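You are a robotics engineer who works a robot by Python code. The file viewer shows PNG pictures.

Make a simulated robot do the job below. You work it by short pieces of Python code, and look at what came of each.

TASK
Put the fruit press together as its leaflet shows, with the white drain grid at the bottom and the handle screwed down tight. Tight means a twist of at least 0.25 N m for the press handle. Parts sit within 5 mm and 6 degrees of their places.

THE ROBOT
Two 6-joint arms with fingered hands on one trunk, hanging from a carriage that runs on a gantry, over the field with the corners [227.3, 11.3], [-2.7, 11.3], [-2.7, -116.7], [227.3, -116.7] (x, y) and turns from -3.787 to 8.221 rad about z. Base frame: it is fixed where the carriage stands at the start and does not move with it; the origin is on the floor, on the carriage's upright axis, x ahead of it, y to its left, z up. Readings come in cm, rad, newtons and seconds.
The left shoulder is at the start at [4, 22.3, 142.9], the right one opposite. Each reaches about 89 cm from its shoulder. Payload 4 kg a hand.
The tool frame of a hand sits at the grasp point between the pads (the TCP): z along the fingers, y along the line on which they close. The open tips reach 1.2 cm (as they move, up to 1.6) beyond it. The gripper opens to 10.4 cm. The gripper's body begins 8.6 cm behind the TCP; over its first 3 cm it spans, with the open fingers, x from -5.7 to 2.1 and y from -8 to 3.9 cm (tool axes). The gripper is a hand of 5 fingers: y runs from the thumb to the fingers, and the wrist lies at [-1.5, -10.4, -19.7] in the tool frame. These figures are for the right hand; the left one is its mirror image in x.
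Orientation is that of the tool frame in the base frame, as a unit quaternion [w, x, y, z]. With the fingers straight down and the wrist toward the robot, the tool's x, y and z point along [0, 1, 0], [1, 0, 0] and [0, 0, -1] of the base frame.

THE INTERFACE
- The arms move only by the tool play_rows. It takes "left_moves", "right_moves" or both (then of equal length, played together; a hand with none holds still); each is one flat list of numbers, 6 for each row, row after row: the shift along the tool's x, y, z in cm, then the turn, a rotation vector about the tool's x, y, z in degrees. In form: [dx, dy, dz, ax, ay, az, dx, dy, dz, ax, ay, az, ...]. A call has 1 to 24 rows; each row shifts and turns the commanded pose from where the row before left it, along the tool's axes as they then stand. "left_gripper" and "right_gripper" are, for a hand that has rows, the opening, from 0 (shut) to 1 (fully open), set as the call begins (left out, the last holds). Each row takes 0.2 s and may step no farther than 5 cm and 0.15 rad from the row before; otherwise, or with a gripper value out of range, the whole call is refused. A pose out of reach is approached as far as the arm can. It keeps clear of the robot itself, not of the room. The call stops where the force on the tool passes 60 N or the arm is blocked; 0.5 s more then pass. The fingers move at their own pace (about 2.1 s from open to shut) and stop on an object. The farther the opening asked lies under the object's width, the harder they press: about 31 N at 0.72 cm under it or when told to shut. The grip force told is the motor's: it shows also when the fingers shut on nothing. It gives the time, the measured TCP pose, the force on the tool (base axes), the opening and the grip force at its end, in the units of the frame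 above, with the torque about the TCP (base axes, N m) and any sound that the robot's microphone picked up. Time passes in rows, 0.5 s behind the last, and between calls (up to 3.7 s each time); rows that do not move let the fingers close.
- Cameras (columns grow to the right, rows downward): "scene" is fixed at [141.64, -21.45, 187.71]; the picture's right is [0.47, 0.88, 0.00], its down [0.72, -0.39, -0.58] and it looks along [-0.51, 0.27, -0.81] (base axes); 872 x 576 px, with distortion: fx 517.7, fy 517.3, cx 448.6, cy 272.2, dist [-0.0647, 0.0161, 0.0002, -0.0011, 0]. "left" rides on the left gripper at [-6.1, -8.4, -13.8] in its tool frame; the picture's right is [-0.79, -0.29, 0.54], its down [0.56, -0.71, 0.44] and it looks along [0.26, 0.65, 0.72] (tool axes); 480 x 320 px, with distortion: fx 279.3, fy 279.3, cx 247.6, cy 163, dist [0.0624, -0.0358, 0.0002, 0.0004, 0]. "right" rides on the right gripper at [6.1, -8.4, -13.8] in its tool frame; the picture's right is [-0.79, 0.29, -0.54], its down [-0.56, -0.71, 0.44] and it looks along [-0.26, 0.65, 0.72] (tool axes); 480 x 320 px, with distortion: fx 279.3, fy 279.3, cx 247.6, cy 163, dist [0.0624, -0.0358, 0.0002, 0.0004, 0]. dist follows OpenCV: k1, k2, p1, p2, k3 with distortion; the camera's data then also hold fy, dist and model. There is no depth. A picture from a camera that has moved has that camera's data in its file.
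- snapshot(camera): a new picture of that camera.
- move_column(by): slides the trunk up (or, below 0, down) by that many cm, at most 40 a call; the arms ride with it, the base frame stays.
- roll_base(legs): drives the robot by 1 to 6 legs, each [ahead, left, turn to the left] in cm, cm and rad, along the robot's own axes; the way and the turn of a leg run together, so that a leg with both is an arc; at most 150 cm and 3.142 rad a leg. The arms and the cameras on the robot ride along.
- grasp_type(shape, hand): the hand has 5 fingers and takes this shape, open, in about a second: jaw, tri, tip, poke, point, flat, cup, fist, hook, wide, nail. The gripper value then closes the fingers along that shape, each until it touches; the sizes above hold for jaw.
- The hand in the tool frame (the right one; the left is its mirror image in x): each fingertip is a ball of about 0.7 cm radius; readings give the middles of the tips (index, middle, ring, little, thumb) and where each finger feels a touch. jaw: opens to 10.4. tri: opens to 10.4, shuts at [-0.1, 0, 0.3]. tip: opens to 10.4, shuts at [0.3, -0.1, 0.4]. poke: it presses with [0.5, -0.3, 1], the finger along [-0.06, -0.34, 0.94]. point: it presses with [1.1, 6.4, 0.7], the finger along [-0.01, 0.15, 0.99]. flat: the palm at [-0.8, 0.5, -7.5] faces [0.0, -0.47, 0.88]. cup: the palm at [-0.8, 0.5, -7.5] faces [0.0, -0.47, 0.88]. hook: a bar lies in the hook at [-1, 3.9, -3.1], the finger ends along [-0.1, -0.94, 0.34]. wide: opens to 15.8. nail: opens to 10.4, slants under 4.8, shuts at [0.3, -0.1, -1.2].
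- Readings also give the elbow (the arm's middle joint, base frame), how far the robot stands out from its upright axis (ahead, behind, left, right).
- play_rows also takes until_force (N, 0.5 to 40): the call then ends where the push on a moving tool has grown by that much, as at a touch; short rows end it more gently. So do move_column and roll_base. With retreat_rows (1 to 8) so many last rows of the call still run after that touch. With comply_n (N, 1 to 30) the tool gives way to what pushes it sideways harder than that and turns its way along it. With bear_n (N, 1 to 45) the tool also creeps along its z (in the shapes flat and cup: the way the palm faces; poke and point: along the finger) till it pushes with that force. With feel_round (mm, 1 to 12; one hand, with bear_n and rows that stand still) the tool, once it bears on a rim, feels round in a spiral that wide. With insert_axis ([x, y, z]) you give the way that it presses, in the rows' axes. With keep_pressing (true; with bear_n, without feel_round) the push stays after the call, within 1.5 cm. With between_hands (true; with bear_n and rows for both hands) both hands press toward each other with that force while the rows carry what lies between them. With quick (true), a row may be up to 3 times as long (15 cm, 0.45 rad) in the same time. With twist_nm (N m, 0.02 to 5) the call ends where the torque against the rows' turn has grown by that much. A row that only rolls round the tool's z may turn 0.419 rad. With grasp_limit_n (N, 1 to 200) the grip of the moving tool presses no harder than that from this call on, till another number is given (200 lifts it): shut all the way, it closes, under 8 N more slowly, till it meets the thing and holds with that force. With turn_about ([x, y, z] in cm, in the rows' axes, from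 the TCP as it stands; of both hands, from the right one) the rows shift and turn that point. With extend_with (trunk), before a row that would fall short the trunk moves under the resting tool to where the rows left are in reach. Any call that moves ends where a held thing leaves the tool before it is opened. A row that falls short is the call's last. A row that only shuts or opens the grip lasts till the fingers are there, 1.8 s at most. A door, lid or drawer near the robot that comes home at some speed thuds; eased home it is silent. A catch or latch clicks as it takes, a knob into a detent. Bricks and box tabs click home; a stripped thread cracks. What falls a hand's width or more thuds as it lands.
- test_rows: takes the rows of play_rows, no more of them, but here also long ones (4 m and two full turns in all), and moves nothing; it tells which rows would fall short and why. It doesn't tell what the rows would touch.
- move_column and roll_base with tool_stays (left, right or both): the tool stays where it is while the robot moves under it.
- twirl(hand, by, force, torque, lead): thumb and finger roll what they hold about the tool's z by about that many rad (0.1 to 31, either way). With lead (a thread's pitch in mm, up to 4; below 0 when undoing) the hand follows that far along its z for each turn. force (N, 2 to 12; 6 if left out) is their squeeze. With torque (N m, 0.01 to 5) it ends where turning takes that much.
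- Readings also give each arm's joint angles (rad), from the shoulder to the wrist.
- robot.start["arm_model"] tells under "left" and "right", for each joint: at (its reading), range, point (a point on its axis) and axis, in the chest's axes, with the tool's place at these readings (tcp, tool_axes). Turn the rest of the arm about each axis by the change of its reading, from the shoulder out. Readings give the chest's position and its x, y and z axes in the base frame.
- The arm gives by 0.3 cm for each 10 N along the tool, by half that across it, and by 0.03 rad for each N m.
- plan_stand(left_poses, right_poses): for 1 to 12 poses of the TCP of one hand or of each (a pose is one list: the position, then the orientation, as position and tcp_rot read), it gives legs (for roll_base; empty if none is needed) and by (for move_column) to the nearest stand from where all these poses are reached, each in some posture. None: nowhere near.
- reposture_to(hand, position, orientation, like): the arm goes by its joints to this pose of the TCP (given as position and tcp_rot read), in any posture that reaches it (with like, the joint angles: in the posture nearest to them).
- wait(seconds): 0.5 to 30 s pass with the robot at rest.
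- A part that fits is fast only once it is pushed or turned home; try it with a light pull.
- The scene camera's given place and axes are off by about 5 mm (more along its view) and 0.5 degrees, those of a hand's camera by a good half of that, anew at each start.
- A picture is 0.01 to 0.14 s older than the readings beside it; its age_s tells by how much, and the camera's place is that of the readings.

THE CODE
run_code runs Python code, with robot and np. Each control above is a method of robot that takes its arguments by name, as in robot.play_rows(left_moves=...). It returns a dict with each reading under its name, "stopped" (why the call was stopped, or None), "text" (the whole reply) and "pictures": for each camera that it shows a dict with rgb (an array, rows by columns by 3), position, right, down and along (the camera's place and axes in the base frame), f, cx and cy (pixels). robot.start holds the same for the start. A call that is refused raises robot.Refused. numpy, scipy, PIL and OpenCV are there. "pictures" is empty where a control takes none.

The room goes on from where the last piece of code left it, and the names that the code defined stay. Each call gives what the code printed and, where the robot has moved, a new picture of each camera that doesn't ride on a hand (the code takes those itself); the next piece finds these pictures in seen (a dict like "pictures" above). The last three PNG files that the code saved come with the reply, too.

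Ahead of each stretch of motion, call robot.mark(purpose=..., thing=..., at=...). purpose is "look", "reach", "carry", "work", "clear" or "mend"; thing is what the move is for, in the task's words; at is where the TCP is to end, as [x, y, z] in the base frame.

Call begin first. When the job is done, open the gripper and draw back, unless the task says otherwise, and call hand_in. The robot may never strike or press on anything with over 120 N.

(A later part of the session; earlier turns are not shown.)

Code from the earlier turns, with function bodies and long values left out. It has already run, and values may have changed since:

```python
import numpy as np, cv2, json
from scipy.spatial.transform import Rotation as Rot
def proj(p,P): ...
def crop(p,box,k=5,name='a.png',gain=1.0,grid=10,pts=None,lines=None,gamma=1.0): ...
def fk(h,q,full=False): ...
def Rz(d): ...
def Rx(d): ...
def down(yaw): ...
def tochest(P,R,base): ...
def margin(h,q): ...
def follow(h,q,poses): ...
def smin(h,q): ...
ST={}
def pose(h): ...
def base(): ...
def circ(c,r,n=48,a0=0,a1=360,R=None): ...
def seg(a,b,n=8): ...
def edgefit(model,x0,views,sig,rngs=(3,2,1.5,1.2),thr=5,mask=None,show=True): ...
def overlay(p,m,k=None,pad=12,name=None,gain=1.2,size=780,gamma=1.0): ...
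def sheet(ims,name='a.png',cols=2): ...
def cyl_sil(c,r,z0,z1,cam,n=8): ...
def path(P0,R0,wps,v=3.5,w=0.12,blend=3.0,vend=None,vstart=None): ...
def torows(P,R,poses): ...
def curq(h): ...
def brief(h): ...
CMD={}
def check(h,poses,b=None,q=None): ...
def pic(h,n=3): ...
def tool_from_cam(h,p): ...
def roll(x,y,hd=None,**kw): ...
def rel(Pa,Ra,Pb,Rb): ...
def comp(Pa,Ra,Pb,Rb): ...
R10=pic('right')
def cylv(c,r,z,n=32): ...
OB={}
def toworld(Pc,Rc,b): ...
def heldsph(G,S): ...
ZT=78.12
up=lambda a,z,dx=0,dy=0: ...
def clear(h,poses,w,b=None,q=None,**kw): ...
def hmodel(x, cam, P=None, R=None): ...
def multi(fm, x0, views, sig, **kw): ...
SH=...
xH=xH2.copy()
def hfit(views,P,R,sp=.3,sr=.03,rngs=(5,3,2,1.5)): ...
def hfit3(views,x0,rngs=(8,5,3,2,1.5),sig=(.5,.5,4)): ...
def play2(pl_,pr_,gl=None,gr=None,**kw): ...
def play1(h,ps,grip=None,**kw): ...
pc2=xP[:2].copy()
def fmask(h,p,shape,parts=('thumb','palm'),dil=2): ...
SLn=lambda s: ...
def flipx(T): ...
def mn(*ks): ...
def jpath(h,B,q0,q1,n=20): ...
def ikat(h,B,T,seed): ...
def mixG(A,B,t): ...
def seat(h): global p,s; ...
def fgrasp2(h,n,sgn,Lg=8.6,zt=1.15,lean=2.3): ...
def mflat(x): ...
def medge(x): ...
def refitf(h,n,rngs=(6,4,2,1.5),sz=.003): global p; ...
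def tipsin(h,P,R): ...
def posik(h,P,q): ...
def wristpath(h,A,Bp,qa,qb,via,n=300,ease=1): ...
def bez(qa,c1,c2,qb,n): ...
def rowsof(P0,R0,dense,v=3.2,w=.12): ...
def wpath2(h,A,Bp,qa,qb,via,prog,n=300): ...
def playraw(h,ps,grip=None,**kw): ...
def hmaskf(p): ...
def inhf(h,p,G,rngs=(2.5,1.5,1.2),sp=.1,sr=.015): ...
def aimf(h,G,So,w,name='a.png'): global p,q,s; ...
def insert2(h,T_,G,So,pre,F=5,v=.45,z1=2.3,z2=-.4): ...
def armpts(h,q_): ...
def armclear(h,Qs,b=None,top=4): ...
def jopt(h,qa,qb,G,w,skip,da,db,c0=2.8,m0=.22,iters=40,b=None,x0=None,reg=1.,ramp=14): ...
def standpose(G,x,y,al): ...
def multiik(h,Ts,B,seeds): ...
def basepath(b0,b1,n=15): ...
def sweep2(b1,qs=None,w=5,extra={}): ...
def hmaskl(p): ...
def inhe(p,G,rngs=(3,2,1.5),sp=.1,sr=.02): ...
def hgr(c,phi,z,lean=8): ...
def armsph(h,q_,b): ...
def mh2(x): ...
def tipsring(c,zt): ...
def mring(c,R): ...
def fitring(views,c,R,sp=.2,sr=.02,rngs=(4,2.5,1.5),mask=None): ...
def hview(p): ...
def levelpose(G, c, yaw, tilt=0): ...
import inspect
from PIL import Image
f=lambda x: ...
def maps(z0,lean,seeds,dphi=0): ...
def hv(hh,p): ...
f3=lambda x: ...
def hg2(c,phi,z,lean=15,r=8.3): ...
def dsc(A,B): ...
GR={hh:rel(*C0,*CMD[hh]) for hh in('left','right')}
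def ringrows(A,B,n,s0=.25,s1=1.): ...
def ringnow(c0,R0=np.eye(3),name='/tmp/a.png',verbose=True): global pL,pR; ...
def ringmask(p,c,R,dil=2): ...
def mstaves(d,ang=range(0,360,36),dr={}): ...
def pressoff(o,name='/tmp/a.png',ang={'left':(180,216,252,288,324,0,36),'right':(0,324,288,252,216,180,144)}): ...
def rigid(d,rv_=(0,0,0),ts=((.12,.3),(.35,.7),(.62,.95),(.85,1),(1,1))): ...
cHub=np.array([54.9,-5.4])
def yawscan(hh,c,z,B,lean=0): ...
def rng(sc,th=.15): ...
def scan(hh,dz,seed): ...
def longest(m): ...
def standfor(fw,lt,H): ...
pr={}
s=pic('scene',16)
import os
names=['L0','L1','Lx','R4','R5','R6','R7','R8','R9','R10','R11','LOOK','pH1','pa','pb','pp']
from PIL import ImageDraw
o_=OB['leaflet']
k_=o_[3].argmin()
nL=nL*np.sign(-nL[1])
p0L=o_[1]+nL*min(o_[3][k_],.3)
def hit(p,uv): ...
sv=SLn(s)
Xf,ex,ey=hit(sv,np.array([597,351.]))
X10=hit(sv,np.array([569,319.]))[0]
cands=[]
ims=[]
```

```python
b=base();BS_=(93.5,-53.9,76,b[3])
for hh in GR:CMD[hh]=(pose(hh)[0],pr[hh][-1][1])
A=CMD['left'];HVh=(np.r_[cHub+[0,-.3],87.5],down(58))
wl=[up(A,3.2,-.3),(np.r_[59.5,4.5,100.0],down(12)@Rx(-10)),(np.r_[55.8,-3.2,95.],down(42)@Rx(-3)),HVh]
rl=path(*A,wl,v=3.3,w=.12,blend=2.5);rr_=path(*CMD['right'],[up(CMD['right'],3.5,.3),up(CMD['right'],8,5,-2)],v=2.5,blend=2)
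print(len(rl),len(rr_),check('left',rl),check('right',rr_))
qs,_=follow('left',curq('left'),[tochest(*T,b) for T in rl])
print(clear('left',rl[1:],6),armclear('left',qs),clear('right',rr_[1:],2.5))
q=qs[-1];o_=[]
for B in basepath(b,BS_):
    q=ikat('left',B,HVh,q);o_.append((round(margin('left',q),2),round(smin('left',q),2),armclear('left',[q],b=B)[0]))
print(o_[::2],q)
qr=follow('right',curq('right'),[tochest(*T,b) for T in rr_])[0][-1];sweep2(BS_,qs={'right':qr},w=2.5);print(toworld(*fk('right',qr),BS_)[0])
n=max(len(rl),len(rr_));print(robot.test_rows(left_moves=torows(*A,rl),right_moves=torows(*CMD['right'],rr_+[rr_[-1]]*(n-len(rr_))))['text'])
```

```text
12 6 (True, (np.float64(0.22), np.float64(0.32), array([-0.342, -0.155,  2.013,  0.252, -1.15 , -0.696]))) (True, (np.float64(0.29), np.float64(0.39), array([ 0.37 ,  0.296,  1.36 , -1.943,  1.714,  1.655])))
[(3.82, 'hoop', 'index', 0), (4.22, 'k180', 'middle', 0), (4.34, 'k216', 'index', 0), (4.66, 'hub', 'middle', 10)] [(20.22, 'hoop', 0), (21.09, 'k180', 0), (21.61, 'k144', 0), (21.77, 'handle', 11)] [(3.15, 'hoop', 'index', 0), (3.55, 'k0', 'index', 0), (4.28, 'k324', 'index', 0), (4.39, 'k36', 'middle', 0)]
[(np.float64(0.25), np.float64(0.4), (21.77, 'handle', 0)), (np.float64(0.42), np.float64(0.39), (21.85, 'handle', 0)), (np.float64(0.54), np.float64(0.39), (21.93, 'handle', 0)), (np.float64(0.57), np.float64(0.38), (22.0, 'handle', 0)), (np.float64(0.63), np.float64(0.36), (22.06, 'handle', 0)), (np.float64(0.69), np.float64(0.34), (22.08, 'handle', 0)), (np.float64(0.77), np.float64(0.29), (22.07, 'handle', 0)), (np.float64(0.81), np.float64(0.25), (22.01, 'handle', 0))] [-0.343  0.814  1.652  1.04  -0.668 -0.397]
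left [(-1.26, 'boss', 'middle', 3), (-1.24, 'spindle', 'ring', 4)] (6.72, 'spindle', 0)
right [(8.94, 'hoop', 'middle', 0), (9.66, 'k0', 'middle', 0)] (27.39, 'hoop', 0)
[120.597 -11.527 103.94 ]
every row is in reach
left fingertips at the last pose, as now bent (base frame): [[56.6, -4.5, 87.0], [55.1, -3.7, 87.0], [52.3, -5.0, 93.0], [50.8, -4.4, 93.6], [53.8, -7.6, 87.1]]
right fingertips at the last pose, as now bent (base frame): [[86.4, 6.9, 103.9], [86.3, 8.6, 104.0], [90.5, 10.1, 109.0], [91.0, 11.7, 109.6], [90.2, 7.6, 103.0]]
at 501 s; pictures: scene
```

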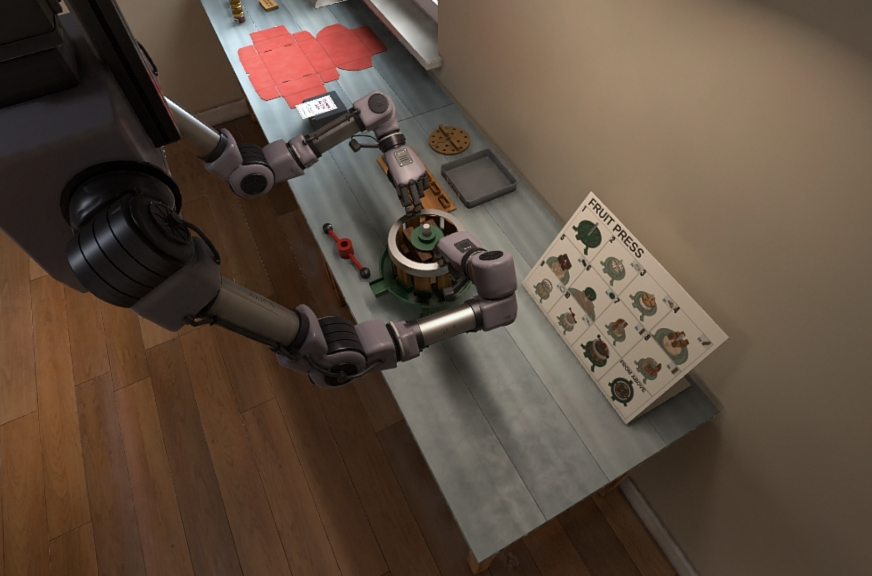

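```python
HVh=(np.r_[cHub+[0,-.3],87.5],down(48))
wl=[up(A,3.2,-.3),(np.r_[59.5,4.5,100.0],down(10)@Rx(-10)),(np.r_[55.8,-3.2,95.],down(35)@Rx(-3)),HVh]
rl=path(*A,wl,v=3.3,w=.12,blend=2.5);print(check('left',rl),clear('left',rl[1:],6))
robot.mark(purpose='reach',thing='press handle',at=[54.9,-5.4,81.2])
r=play2(rl,rr_,6/10.4,None)
if not r['stopped']:
    r=roll(*BS_[:3],tool_stays='left');brief('left');brief('right');print(curq('left'))
h='left';p=pic('left');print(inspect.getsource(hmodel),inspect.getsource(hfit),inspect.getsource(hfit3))
```

```text
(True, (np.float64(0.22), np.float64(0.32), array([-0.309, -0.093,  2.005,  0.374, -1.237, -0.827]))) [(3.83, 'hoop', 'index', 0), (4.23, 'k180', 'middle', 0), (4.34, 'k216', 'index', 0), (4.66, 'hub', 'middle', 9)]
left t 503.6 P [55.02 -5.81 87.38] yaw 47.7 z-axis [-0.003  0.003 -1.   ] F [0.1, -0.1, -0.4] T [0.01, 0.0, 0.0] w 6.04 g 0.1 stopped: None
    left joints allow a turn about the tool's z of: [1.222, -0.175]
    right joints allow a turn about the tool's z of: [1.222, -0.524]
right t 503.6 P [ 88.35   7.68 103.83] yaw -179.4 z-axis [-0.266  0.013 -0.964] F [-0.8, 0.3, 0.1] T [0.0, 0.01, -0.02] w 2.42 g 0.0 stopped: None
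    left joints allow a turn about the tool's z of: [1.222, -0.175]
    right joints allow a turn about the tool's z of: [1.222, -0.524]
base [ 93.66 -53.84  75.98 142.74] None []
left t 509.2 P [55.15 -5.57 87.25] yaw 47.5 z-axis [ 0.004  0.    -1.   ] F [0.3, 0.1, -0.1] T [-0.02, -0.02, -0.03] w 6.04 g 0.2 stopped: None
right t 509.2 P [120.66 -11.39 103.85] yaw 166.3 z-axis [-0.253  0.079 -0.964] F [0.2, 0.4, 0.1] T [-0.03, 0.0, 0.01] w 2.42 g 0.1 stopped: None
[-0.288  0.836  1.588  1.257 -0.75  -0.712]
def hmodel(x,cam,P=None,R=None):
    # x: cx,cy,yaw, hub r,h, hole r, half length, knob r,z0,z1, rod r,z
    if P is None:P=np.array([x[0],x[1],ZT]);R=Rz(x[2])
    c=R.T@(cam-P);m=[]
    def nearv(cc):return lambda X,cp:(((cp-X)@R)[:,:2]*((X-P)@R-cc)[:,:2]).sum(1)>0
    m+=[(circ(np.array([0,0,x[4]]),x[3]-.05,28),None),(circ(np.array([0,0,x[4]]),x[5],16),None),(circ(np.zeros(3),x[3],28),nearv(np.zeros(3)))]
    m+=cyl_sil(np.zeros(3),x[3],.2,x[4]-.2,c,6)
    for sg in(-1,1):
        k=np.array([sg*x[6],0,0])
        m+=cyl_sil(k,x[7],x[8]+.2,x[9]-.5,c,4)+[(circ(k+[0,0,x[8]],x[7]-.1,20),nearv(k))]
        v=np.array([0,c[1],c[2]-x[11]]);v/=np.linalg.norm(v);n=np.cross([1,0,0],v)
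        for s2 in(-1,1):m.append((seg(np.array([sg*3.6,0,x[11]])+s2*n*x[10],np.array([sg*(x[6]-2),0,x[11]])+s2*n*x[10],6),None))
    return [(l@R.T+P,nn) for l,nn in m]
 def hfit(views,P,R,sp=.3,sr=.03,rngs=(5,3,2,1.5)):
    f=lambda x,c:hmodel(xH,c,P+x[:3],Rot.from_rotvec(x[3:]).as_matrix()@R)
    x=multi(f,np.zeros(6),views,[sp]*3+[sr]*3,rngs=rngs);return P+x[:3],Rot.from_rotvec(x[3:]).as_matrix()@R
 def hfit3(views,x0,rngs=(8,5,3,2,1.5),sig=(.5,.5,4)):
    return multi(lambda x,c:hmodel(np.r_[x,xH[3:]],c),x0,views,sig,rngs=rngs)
at 509 s; pictures: scene
```

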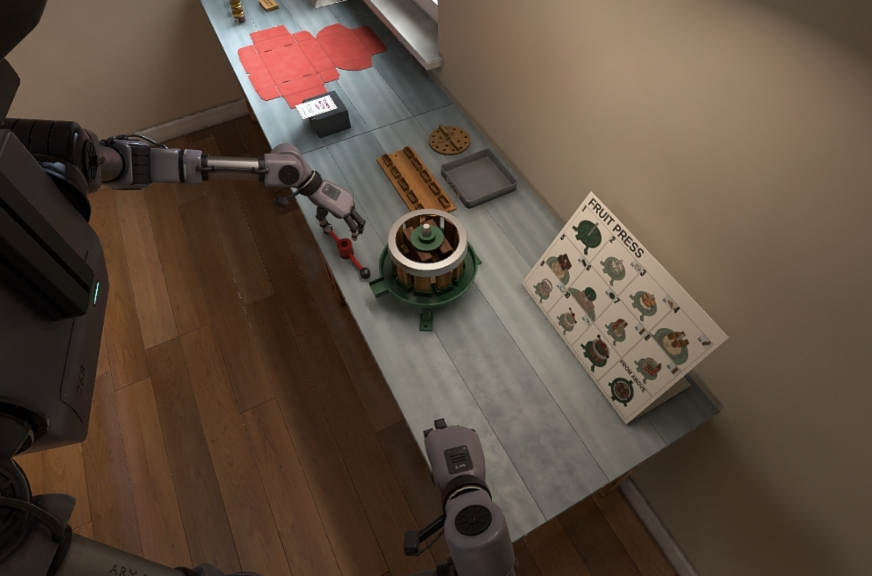

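```python
h='left';p=pic('left');xh=hfit3([hview(p)],[54.917,-5.378,8.5]);print(xh,tool_from_cam(h,p)[0])
pR=pic('right')
Image.fromarray(np.clip(pR['rgb'],0,255).astype(np.uint8)).resize((1170,780),Image.LANCZOS).save('/tmp/b.png')
overlay(p,hmodel(np.r_[xh,xH[3:]],p['position']),pad=30,name='/tmp/a.png')
```

```text
n [74] med 0.3178118440369009 x [55.07  -5.594  9.86 ]
[55.07  -5.594  9.86 ] [55.218 -5.593 87.303]
at 509 s; pictures: b.png, a.png
```

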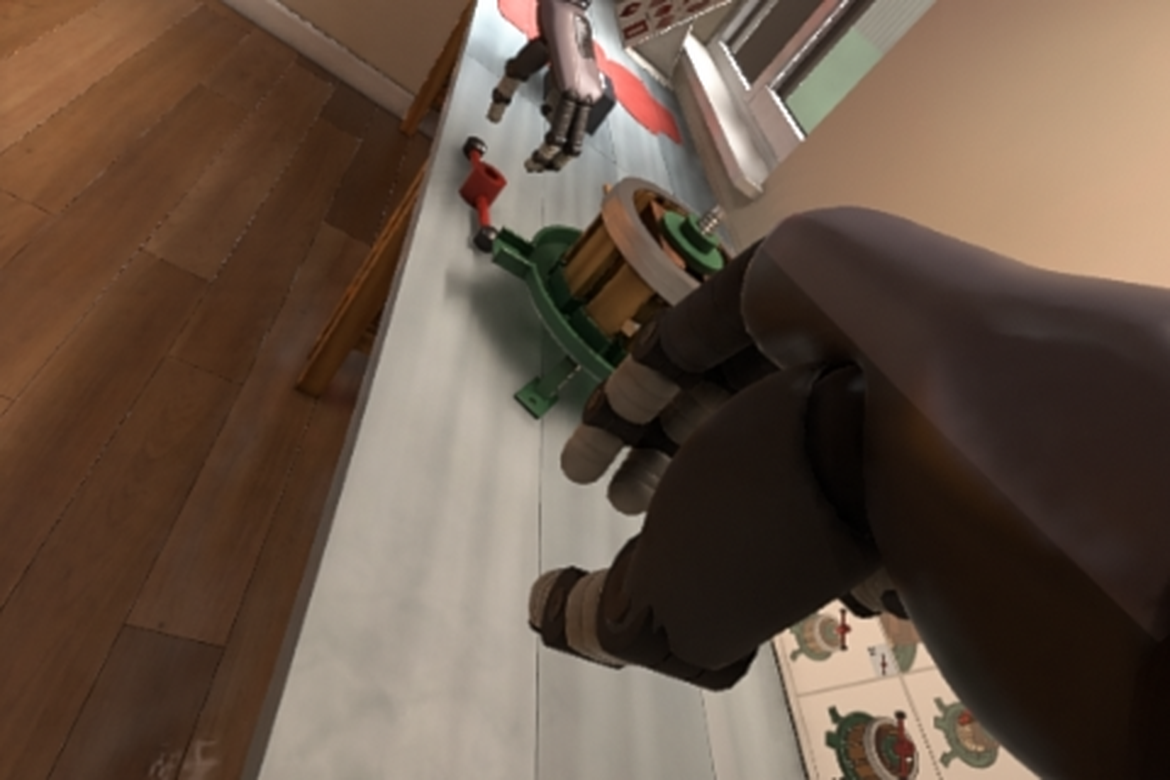

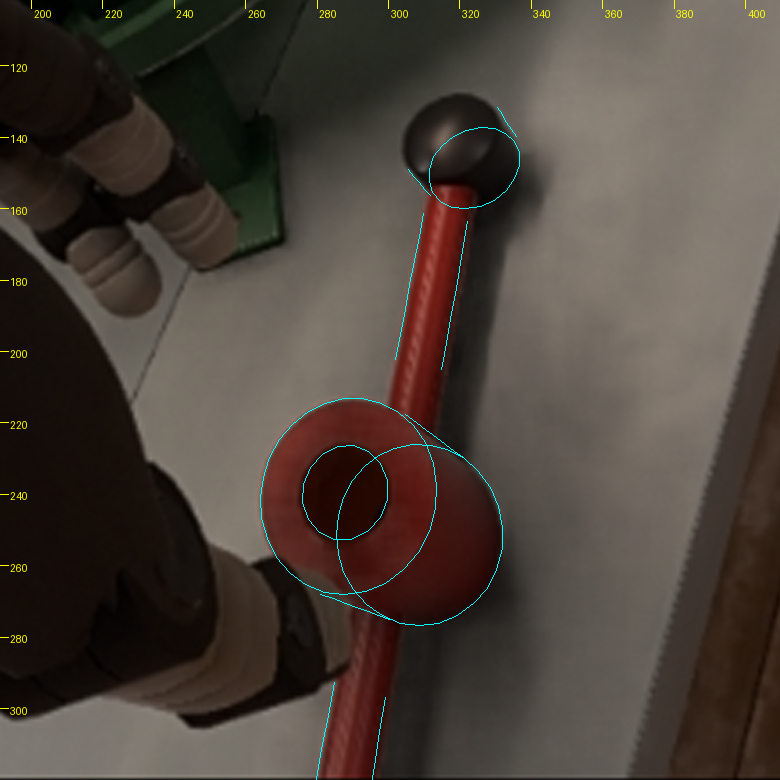

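```python
CMD['left']=tool_from_cam('left',p);Rg=down(78);TG=(np.r_[xh[:2],81.15]-Rg@[.1,.05,0],Rg)
A=CMD['left'];ps=[]
for t,s_ in((.08,.15),(.25,.38),(.45,.61),(.65,.83),(.82,.97),(.95,1),(1,1)):
    P,R=mixG(A,TG,s_);P[2]=A[0][2]+(TG[0][2]-A[0][2])*t;ps.append((P,R))
print(clear('left',ps,6))
r=play1('left',ps)
p=pic('left');xh2_=hfit3([hview(p)],xh,rngs=(4,2.5,1.5));Pt,Rt=tool_from_cam(h,p);e=Rt.T@(np.r_[xh2_[:2],ZT]-Pt);print('hub bottom in tool',e)
if not r['stopped'] and abs(e[0]-.1)<.25 and abs(e[1]-.05)<.35:
    r=play1('left',[CMD['left']],0,grasp_limit_n=22);p=pic('left')
overlay(p,hmodel(np.r_[xh2_,xH[3:]],p['position']),pad=10,name='/tmp/a.png',gain=1.6)
```

```text
[(0.72, 'handle', 'index', 6), (0.73, 'hub', 'middle', 5), (1.98, 'table', 'index', 6), (5.17, 'foot210', 'index', 6)]
left t 511.0 P [55.13 -5.73 81.13] yaw 78.2 z-axis [ 0.  0. -1.] F [-0.1, 0.2, 0.6] T [0.0, -0.03, -0.01] w 6.04 g 0.2 stopped: None
    left joints allow a turn about the tool's z of: [1.745, -3.142]
n [55] med 0.2848700638425345 x [54.987 -5.475  9.029]
hub bottom in tool [0.172 0.017 3.046]
left t 512.9 P [55.18 -5.73 81.13] yaw 78.2 z-axis [ 0.  0. -1.] F [1.2, 0.4, 0.3] T [0.01, -0.01, 0.02] w 2.89 g 20.7 stopped: None
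    left_mean force: [0.37, 0.43, 0.18]
    left_touch: [[-0.59, 1.63, 0.45], [0.93, 1.7, 0.32], -, -, [0.06, -2.09, 0.24]]
    right_mean force: [0.02, -0.08, 0.01]
    left joints allow a turn about the tool's z of: [1.745, -3.142]
at 513 s; pictures: scene, a.png
```

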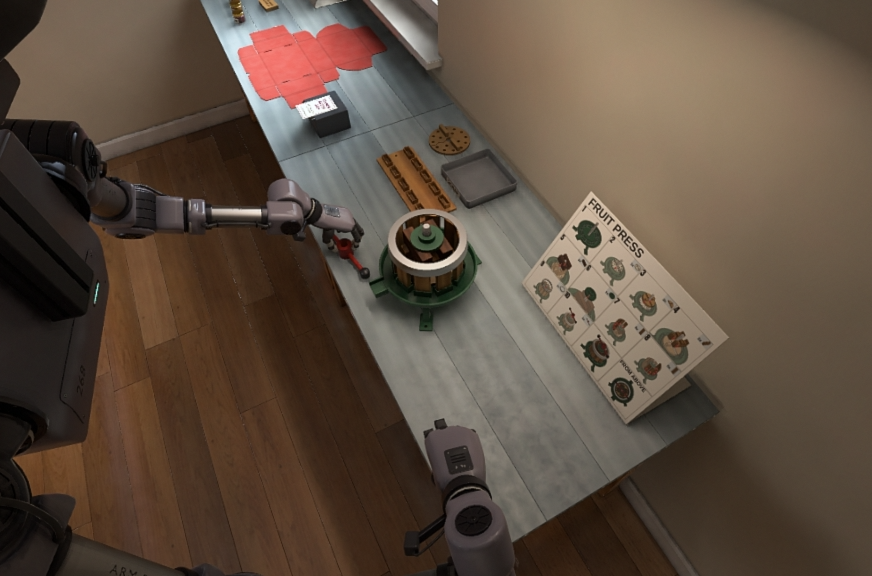

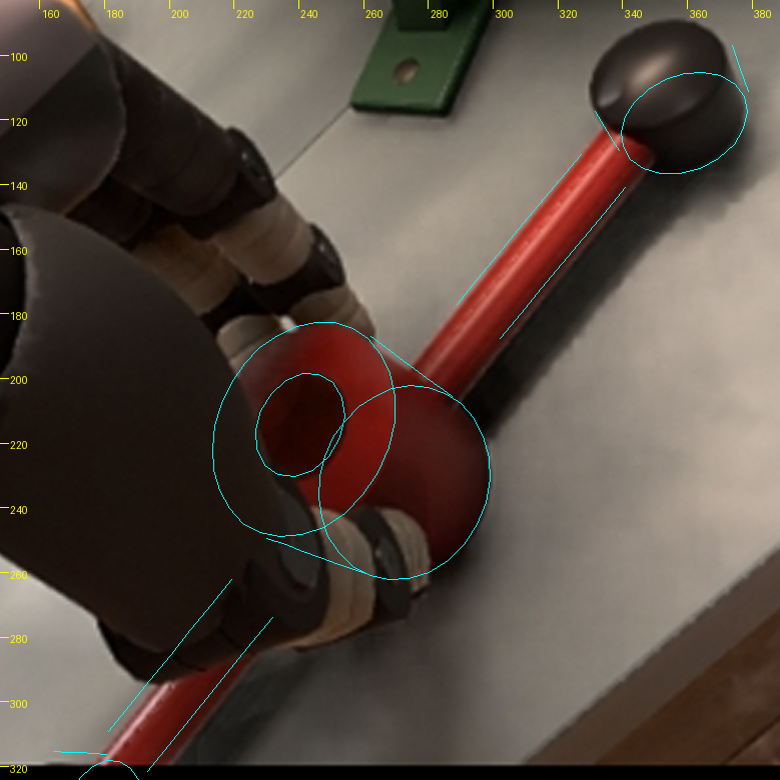

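```python
print(ST['left_fingertips'])
Ph,Rh=hfit([hview(p)],np.r_[xh2_[:2],ZT],Rz(xh2_[2]),sp=.15,sr=.02,rngs=(3,2,1.5));Pt,Rt=tool_from_cam(h,p)
Gh=rel(Pt,Rt,Ph,Rh);print(Gh[0],Rh[:,2])
OB.pop('handle',None);OB.pop('hub',None)
A=CMD['left'];Gh=rel(Pt,Rt,np.r_[Ph[:2],ZT],Rz(xh2_[2]))
Y0=160;Tov=(np.r_[pc2,99.67+1.3]-down(Y0)@Gh[0],down(Y0))
wl=[up(A,4),(np.r_[55.5,-4.5,94],down(100)),(np.r_[59,-1,103],down(122)),(np.r_[68.5,6,105.8],down(150)),(Tov[0]+[-.2,-.15,1.2],down(159)),Tov]
rl=path(*A,wl,v=3.2,w=.12,blend=2.5);qs,_=follow('left',curq('left'),[tochest(*T,base()) for T in rl])
print(len(rl),check('left',rl),clear('left',rl[1:],3.6,extra=heldsph(Gh,SH),skip=('table',),top=6),armclear('left',qs),np.array(qs)[:,1].min())
print(robot.test_rows(left_moves=torows(*A,rl))['text'])
```

```text
[[-0.7, 1.92, 0.43], [1.03, 2.14, 0.36], [2.6, -0.68, -6.0], [4.18, -1.02, -6.56], [-0.03, -2.56, 0.26]]
n [47] med 0.3218247476063992 x [-0.024 -0.063 -0.082 -0.008 -0.001  0.012]
[ 0.229 -0.07   3.122] [-0.001  0.008  1.   ]
16 (True, (np.float64(0.26), np.float64(0.28), array([ 0.558, -0.05 ,  1.267, -0.695, -1.721,  1.346]))) [(1.34, 'spindle', 'held', 14), (1.38, 'hoop', 'held', 5), (2.3, 'k216', 'held', 5), (2.32, 'rim', 'held', 1), (3.26, 'bowl2', 'held', 1), (3.87, 'boss', 'held', 14)] [(19.9, 'hoop', 0), (20.3, 'table', 0), (20.31, 'spindle', 15), (20.76, 'k216', 0)] -0.04967751719736135
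every row is in reach
left fingertips at the last pose, as now bent (base frame): [[71.7, 11.4, 103.6], [70.9, 9.9, 103.6], [73.1, 7.4, 110.1], [72.8, 5.8, 110.6], [75.8, 9.2, 103.7]]
at 513 s; pictures: scene
```

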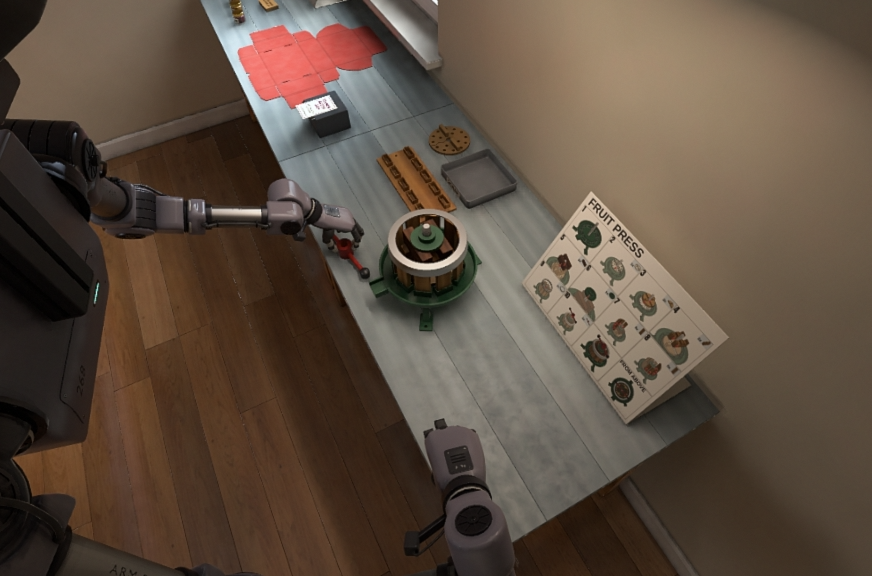

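```python
wl=[up(A,4),(np.r_[54.9,-5.7,97],down(104)),(np.r_[58,-2.5,104.3],down(123)),(np.r_[68.5,6,106],down(150)),(Tov[0]+[-.2,-.15,1.2],down(159)),Tov]
rl=path(*A,wl,v=3.0,w=.12,blend=2.5);rl=[mixG(A,rl[0],.35)]+rl
print(len(rl),clear('left',rl[2:],3.6,extra=heldsph(Gh,SH),skip=('table',),top=3))
robot.mark(purpose='carry',thing='press handle',at=[float(v) for v in Tov[0]-[0,0,2.2]])
r=play1('left',rl)
p=pic('left');Pt,Rt=tool_from_cam(h,p);Ph,Rh=hfit([hview(p)],*comp(Pt,Rt,*Gh),sp=.15,sr=.03,rngs=(4,2.5,1.5));print(Ph,Rh[:,2],rel(Pt,Rt,Ph,Rh)[0])
def mtop(d):
    c=np.r_[pc2,0]+d
    return [(circ(c+[0,0,95.72],3.82,40),None),(circ(c+[0,0,97.15],2.0,24),None),(circ(c+[0,.05,95.33],9.0,60),None),(circ(c+[0,.05,95.33],7.34,60),None)]
mh_=hmodel(xH,p['position'],Ph,Rh)
sheet([overlay(p,mh_+mtop(np.zeros(3)),pad=5,gain=1.5),overlay(p,mh_[:5]+mtop(np.zeros(3))[:2]+cyl_sil(np.r_[pc2,0],.97,97.15,99.67,p['position'],4)+[(circ(np.r_[pc2,99.67],.97,16),None)],pad=5,gain=1.8)],'/tmp/a.png')
```

```text
18 [(1.34, 'spindle', 'held', 15), (2.84, 'rim', 'held', 1), (3.65, 'hoop', 'held', 5)]
left t 517.0 P [ 73.18  10.09 103.95] yaw 160.0 z-axis [-0.001  0.002 -1.   ] F [-0.2, -0.4, -4.0] T [0.01, 0.04, 0.0] w 2.73 g 22.1 stopped: None
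    left_touch: [[-0.62, 1.6, 0.39], [0.9, 1.72, 0.36], -, -, [0.04, -2.01, 0.28]]
    left joints allow a turn about the tool's z of: [3.491, -0.698]
n [30] med 0.24813071947398996 x [ 0.024  0.026 -0.066  0.025 -0.015 -0.014]
[ 73.403   9.994 100.891] [-0.018 -0.028  0.999] [ 0.197 -0.084  3.106]
at 517 s; pictures: scene, a.png
```

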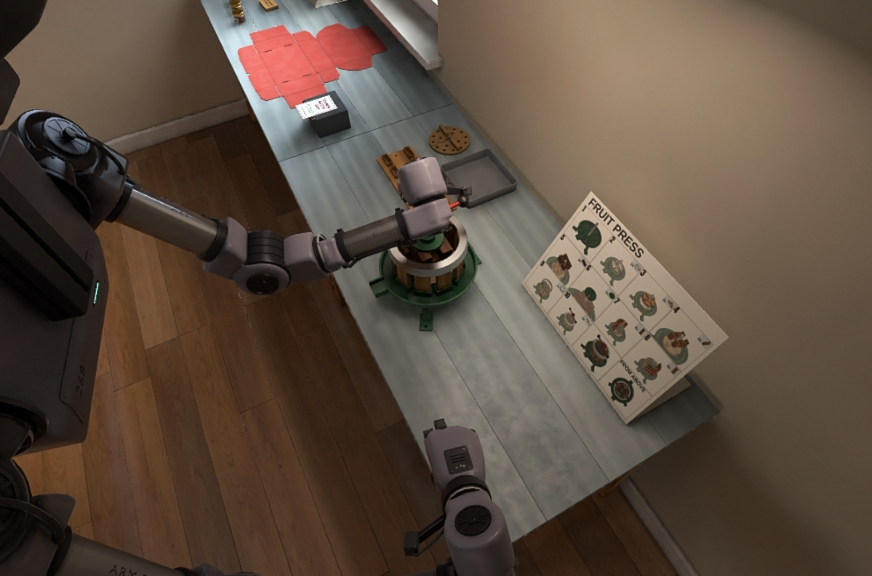

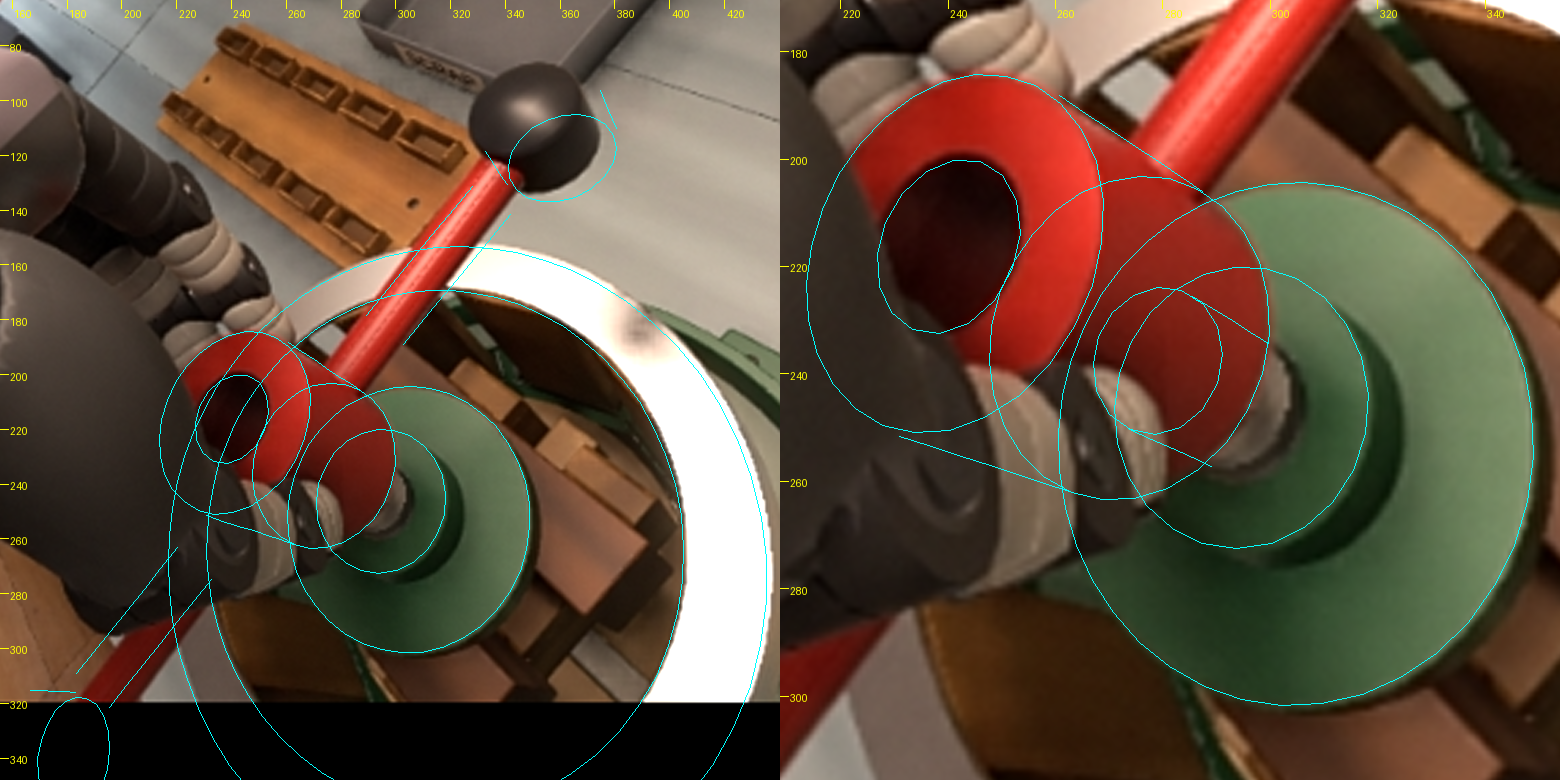

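```python
pR=pic('right',8);p=pic('left',6)
def hm2(cam,P,R,rod=(2.6,8.0)):
    x=xH;c=R.T@(cam-P);m=[]
    def nearv(cc):return lambda X,cp:(((cp-X)@R)[:,:2]*((X-P)@R-cc)[:,:2]).sum(1)>0
    m+=[(circ(np.array([0,0,x[4]]),x[3]-.05,36),None),(circ(np.array([0,0,x[4]]),x[5],24),None),(circ(np.zeros(3),x[3],36),nearv(np.zeros(3)))]
    m+=cyl_sil(np.zeros(3),x[3],.2,x[4]-.2,c,8)
    v=np.array([0,c[1],c[2]-x[11]]);v/=np.linalg.norm(v);n=np.cross([1,0,0],v)
    for sg in(-1,1):
        for s2 in(-1,1):m.append((seg(np.array([sg*rod[0],0,x[11]])+s2*n*x[10],np.array([sg*rod[1],0,x[11]])+s2*n*x[10],14),None))
    return [(l@R.T+P,nn) for l,nn in m]
def hfit2(views,P,R,sp=.2,sr=.05,rngs=(7,4,2.5,1.5)):
    f_=lambda x,c:hm2(c,P+x[:3],Rot.from_rotvec(x[3:]).as_matrix()@R)
    x=multi(f_,np.zeros(6),views,[sp]*3+[sr]*3,rngs=rngs);return P+x[:3],Rot.from_rotvec(x[3:]).as_matrix()@R
vL=dict(p,mask=fmask('left',p,'tri',parts=('thumb','palm'),dil=1))
Ph,Rh=hfit2([vL],Ph,Rh);print(Ph,Rh[:,2],np.degrees(np.arctan2(Rh[1,0],Rh[0,0])))
mt=mtop(np.zeros(3))
u=proj(pR,np.array([np.r_[pc2,101]]))[0]
ims=[overlay(p,hm2(p['position'],Ph,Rh),pad=25,gain=1.5),crop(pR,(u[0]-45,u[1]-45,u[0]+45,u[1]+45),780/90,None,1.5,lines=[l for l,_ in hm2(pR['position'],Ph,Rh)+mt]).resize((780,780))]
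sheet(ims,'/tmp/a.png');crop(pR,(u[0]-45,u[1]-45,u[0]+45,u[1]+45),780/90,'/tmp/b.png',1.5)
```

```text
n [73] med 0.35362352977144584 x [ 0.006 -0.016  0.006 -0.009 -0.007  0.04 ]
[ 73.409   9.978 100.897] [-0.024 -0.02   1.   ] 92.61652623389227
at 517 s; pictures: a.png, b.png
```

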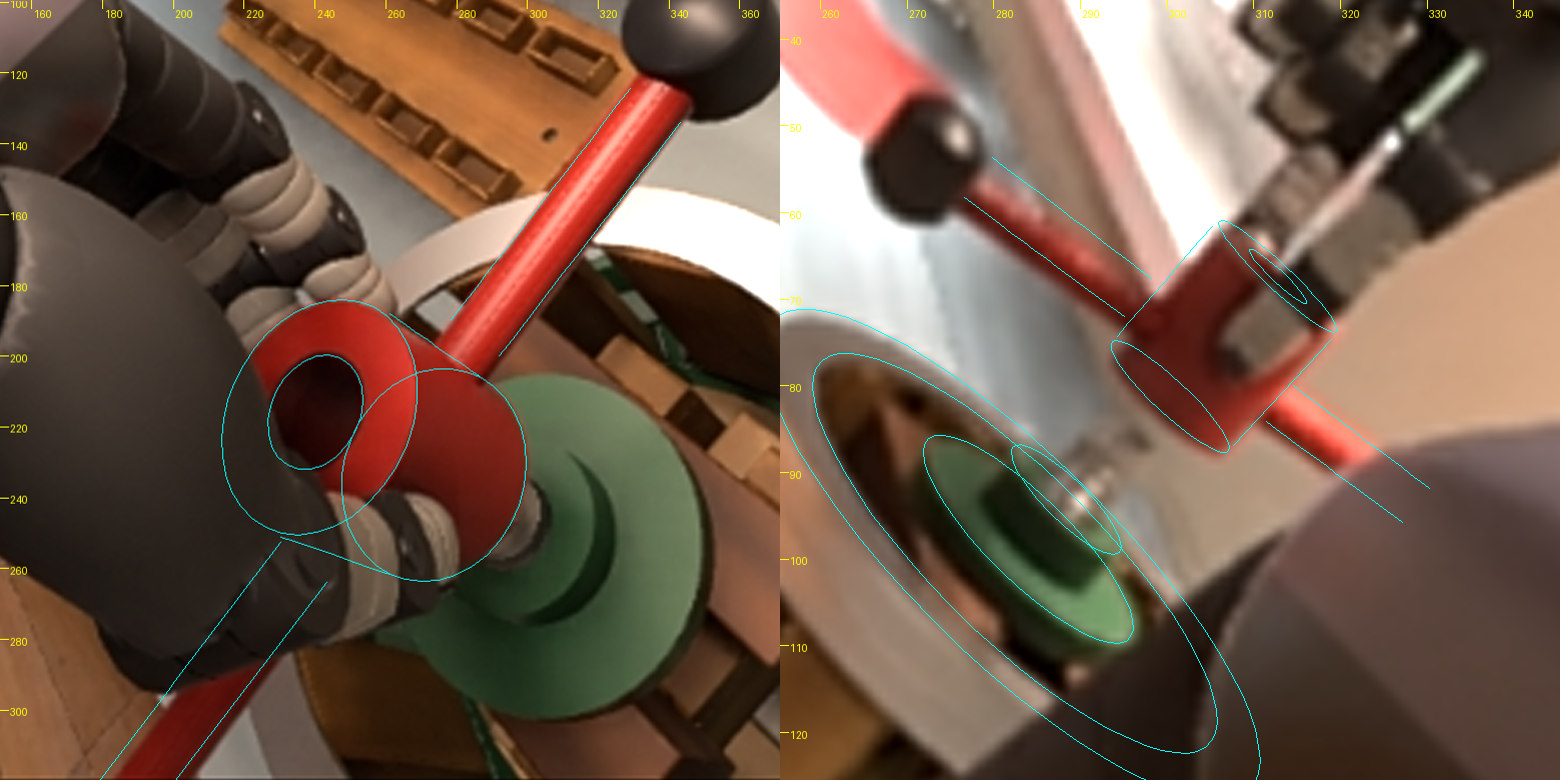

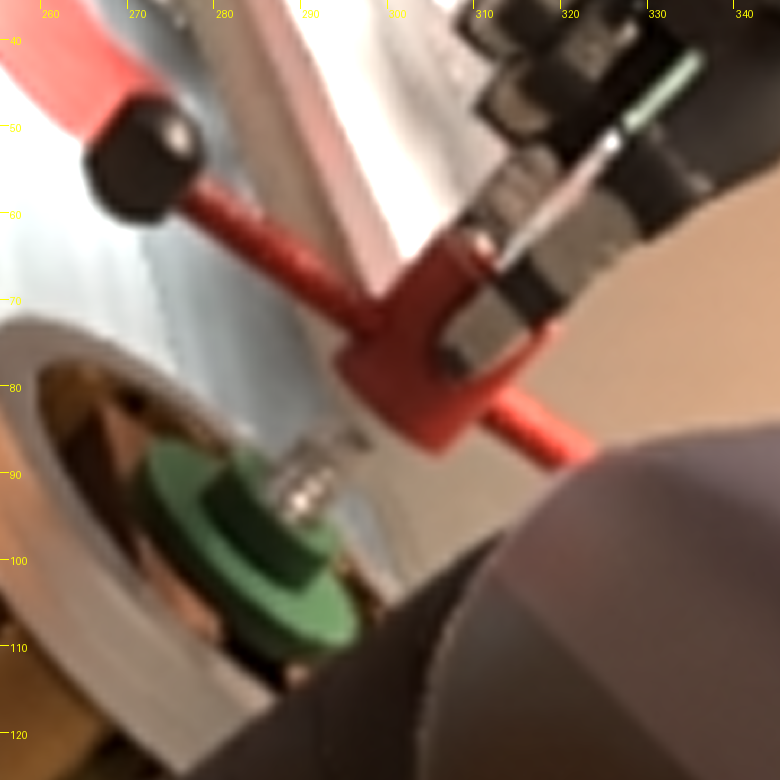

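```python
def mtop2(d,full=True):
    c=np.r_[pc2,0]+d
    m=[(circ(c+[0,0,95.72],3.82,40),None),(circ(c+[0,0,97.15],2.0,24),None),(circ(c+[0,.05,95.33],9.0,60),None),(circ(c+[0,.05,95.33],7.34,60),None)]
    return m
def colmask(p,dil=3):
    g=p['rgb'].astype(float);M=(g[...,0]>1.9*g[...,1])&(g[...,0]>1.9*g[...,2])&(g[...,0]>50)&(g[...,1]<1.35*g[...,2]+8)
    return cv2.dilate(M.astype(np.uint8),np.ones((2*dil+1,2*dil+1),np.uint8))>0
def hubmask(p,P,R,dil=2):
    M=np.zeros(p['rgb'].shape[:2],np.uint8);X=np.vstack([circ(np.array([0,0,z]),2.06,24) for z in(0,3.85)])@R.T+P
    cv2.fillConvexPoly(M,cv2.convexHull(np.round(proj(p,X)).astype(np.int32)),1);return cv2.dilate(M,np.ones((2*dil+1,)*2,np.uint8))>0
vLp=dict(p,mask=fmask('left',p,'tri',parts=('thumb','palm','index','middle'),dil=3)|hubmask(p,Ph,Rh)|colmask(p))
dL=edgefit(mtop2,[0,0,0],[vLp],[.2,.2,.15],rngs=(3,2,1.5))
dL2=edgefit(lambda d:mtop2(d)[:2],[0,0,0],[vLp],[.2,.2,.05],rngs=(3,2,1.5))
vR=dict(pR,mask=fmask('right',pR,'tri',parts=('thumb','palm','index','middle'),dil=3))
dR=edgefit(lambda d:mtop2(d)+[cylv(np.r_[pc2+d[:2],0],9.29,95.33-2.27+d[2],60)],[0,0,0],[vR],[.3,.3,.3],rngs=(2.5,1.5,1.2))
vR2=dict(vR,position=vR['position']-dR+dL);vR2.pop('g',None)
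Ph2,Rh2=hfit2([vL,vR2],Ph,Rh,rngs=(4,2.5,1.5,1.2));print(Ph2,Rh2[:,2],np.degrees(np.arctan2(Rh2[1,0],Rh2[0,0])),'off',np.r_[pc2,99.67]+dL-Ph2)
ims=[overlay(p,hm2(p['position'],Ph2,Rh2)+mtop2(dL)[:2],pad=15,gain=1.5),crop(vR2,(u[0]-45,u[1]-45,u[0]+45,u[1]+45),780/90,None,1.5,lines=[l for l,_ in hm2(vR2['position'],Ph2,Rh2)+mtop2(dL)]).resize((780,780))]
sheet(ims,'/tmp/a.png')
```

```text
n [80] med 0.3369248324232173 x [0.142 0.043 0.316]
n [39] med 0.24010104124853734 x [ 0.086 -0.011  0.033]
n [129] med 0.18942023875951708 x [ 0.091  0.14  -0.065]
n [72, 86] med 0.2237934324594269 x [ 0.3    0.124  0.27   0.023 -0.022  0.002]
[ 73.709  10.102 101.167] [-0.046 -0.043  0.998] 92.79212050427073 off [-0.208 -0.196 -1.181]
at 517 s; pictures: a.png
```

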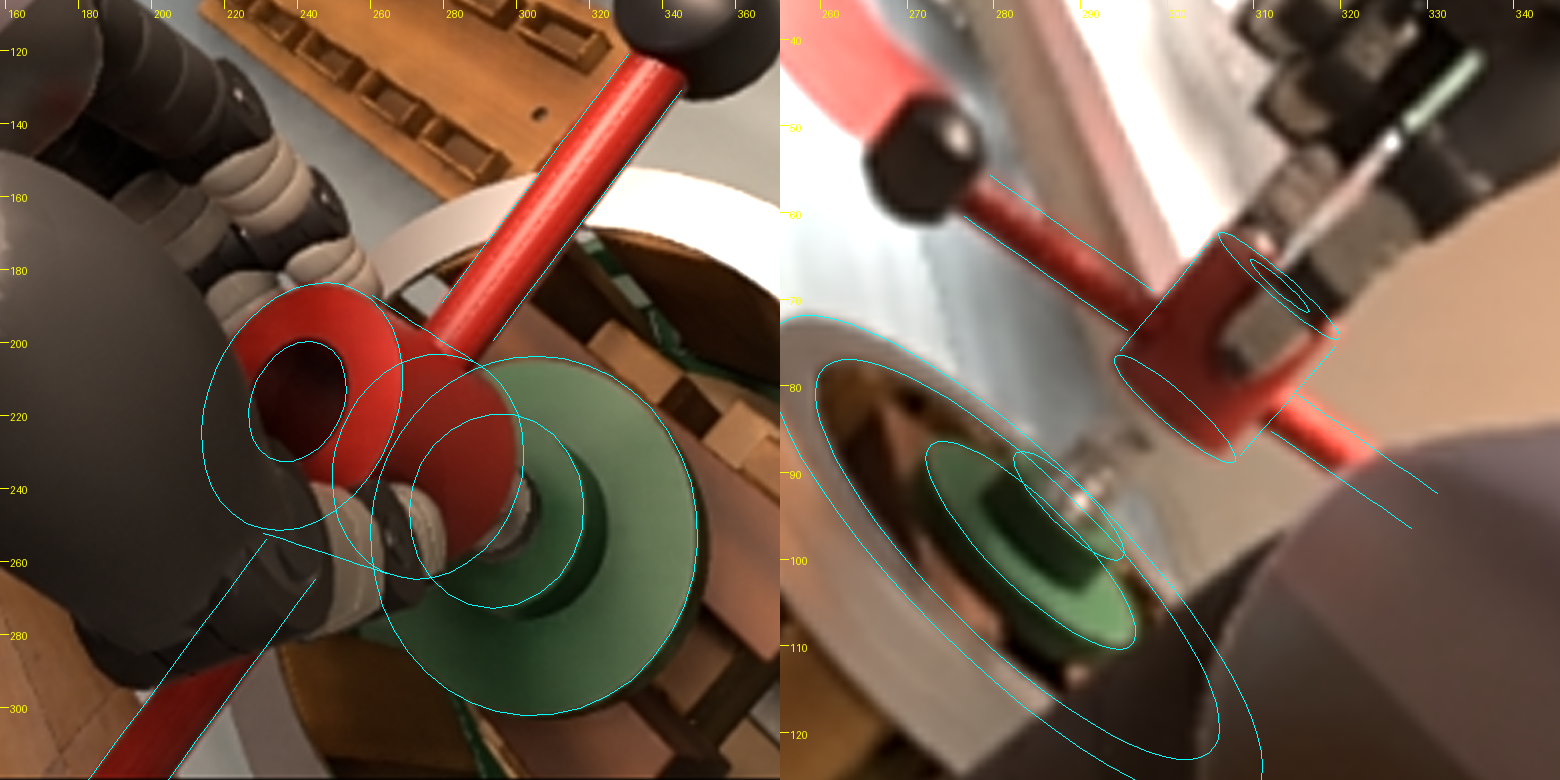

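```python
def hfit2(views,P,R,sp=(.2,.2,.05),sr=.05,rngs=(7,4,2.5,1.5)):
    f_=lambda x,c:hm2(c,P+x[:3],Rot.from_rotvec(x[3:]).as_matrix()@R)
    x=multi(f_,np.zeros(6),views,list(sp)+[sr]*3,rngs=rngs);return P+x[:3],Rot.from_rotvec(x[3:]).as_matrix()@R
dL=dL2;vR2=dict(vR,position=vR['position']-dR+dL);vR2.pop('g',None)
Ph2,Rh2=hfit2([vL,vR2],Ph,Rh2,sp=(.2,.2,.02),rngs=(3,2.5,1.5,1.2));print(Ph2,Rh2[:,2],np.degrees(np.arctan2(Rh2[1,0],Rh2[0,0])),'off',np.r_[pc2,99.67]+dL-Ph2)
sp_=lambda cam:cyl_sil(np.r_[pc2,0]+dL,.97,97.15,99.67,cam,4)+[(circ(np.r_[pc2,99.67]+dL,.97,16),None)]
ims=[overlay(p,hm2(p['position'],Ph2,Rh2)[:5]+mtop2(dL)[:2],pad=5,gain=1.5),crop(vR2,(u[0]-30,u[1]-30,u[0]+30,u[1]+30),780/60,None,1.5,lines=[l for l,_ in hm2(vR2['position'],Ph2,Rh2)+mtop2(dL)+sp_(vR2['position'])]).resize((780,780))]
sheet(ims,'/tmp/a.png')
uu=proj(R10,np.array([np.r_[pc2,98.5]]))[0];crop(R10,(uu[0]-50,uu[1]-40,uu[0]+40,uu[1]+50),9,'/tmp/b.png',1.6,lines=[circ(np.r_[pc2,z],.97,24) for z in(99.67,98.67,97.15)])
```

```text
n [66, 85] med 0.22252141083757204 x [ 0.118  0.133 -0.022  0.007 -0.004 -0.004]
[ 73.527  10.111 100.875] [-0.051 -0.05   0.997] 92.56444122200868 off [-0.081 -0.26  -1.173]
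at 517 s; pictures: a.png, b.png
```

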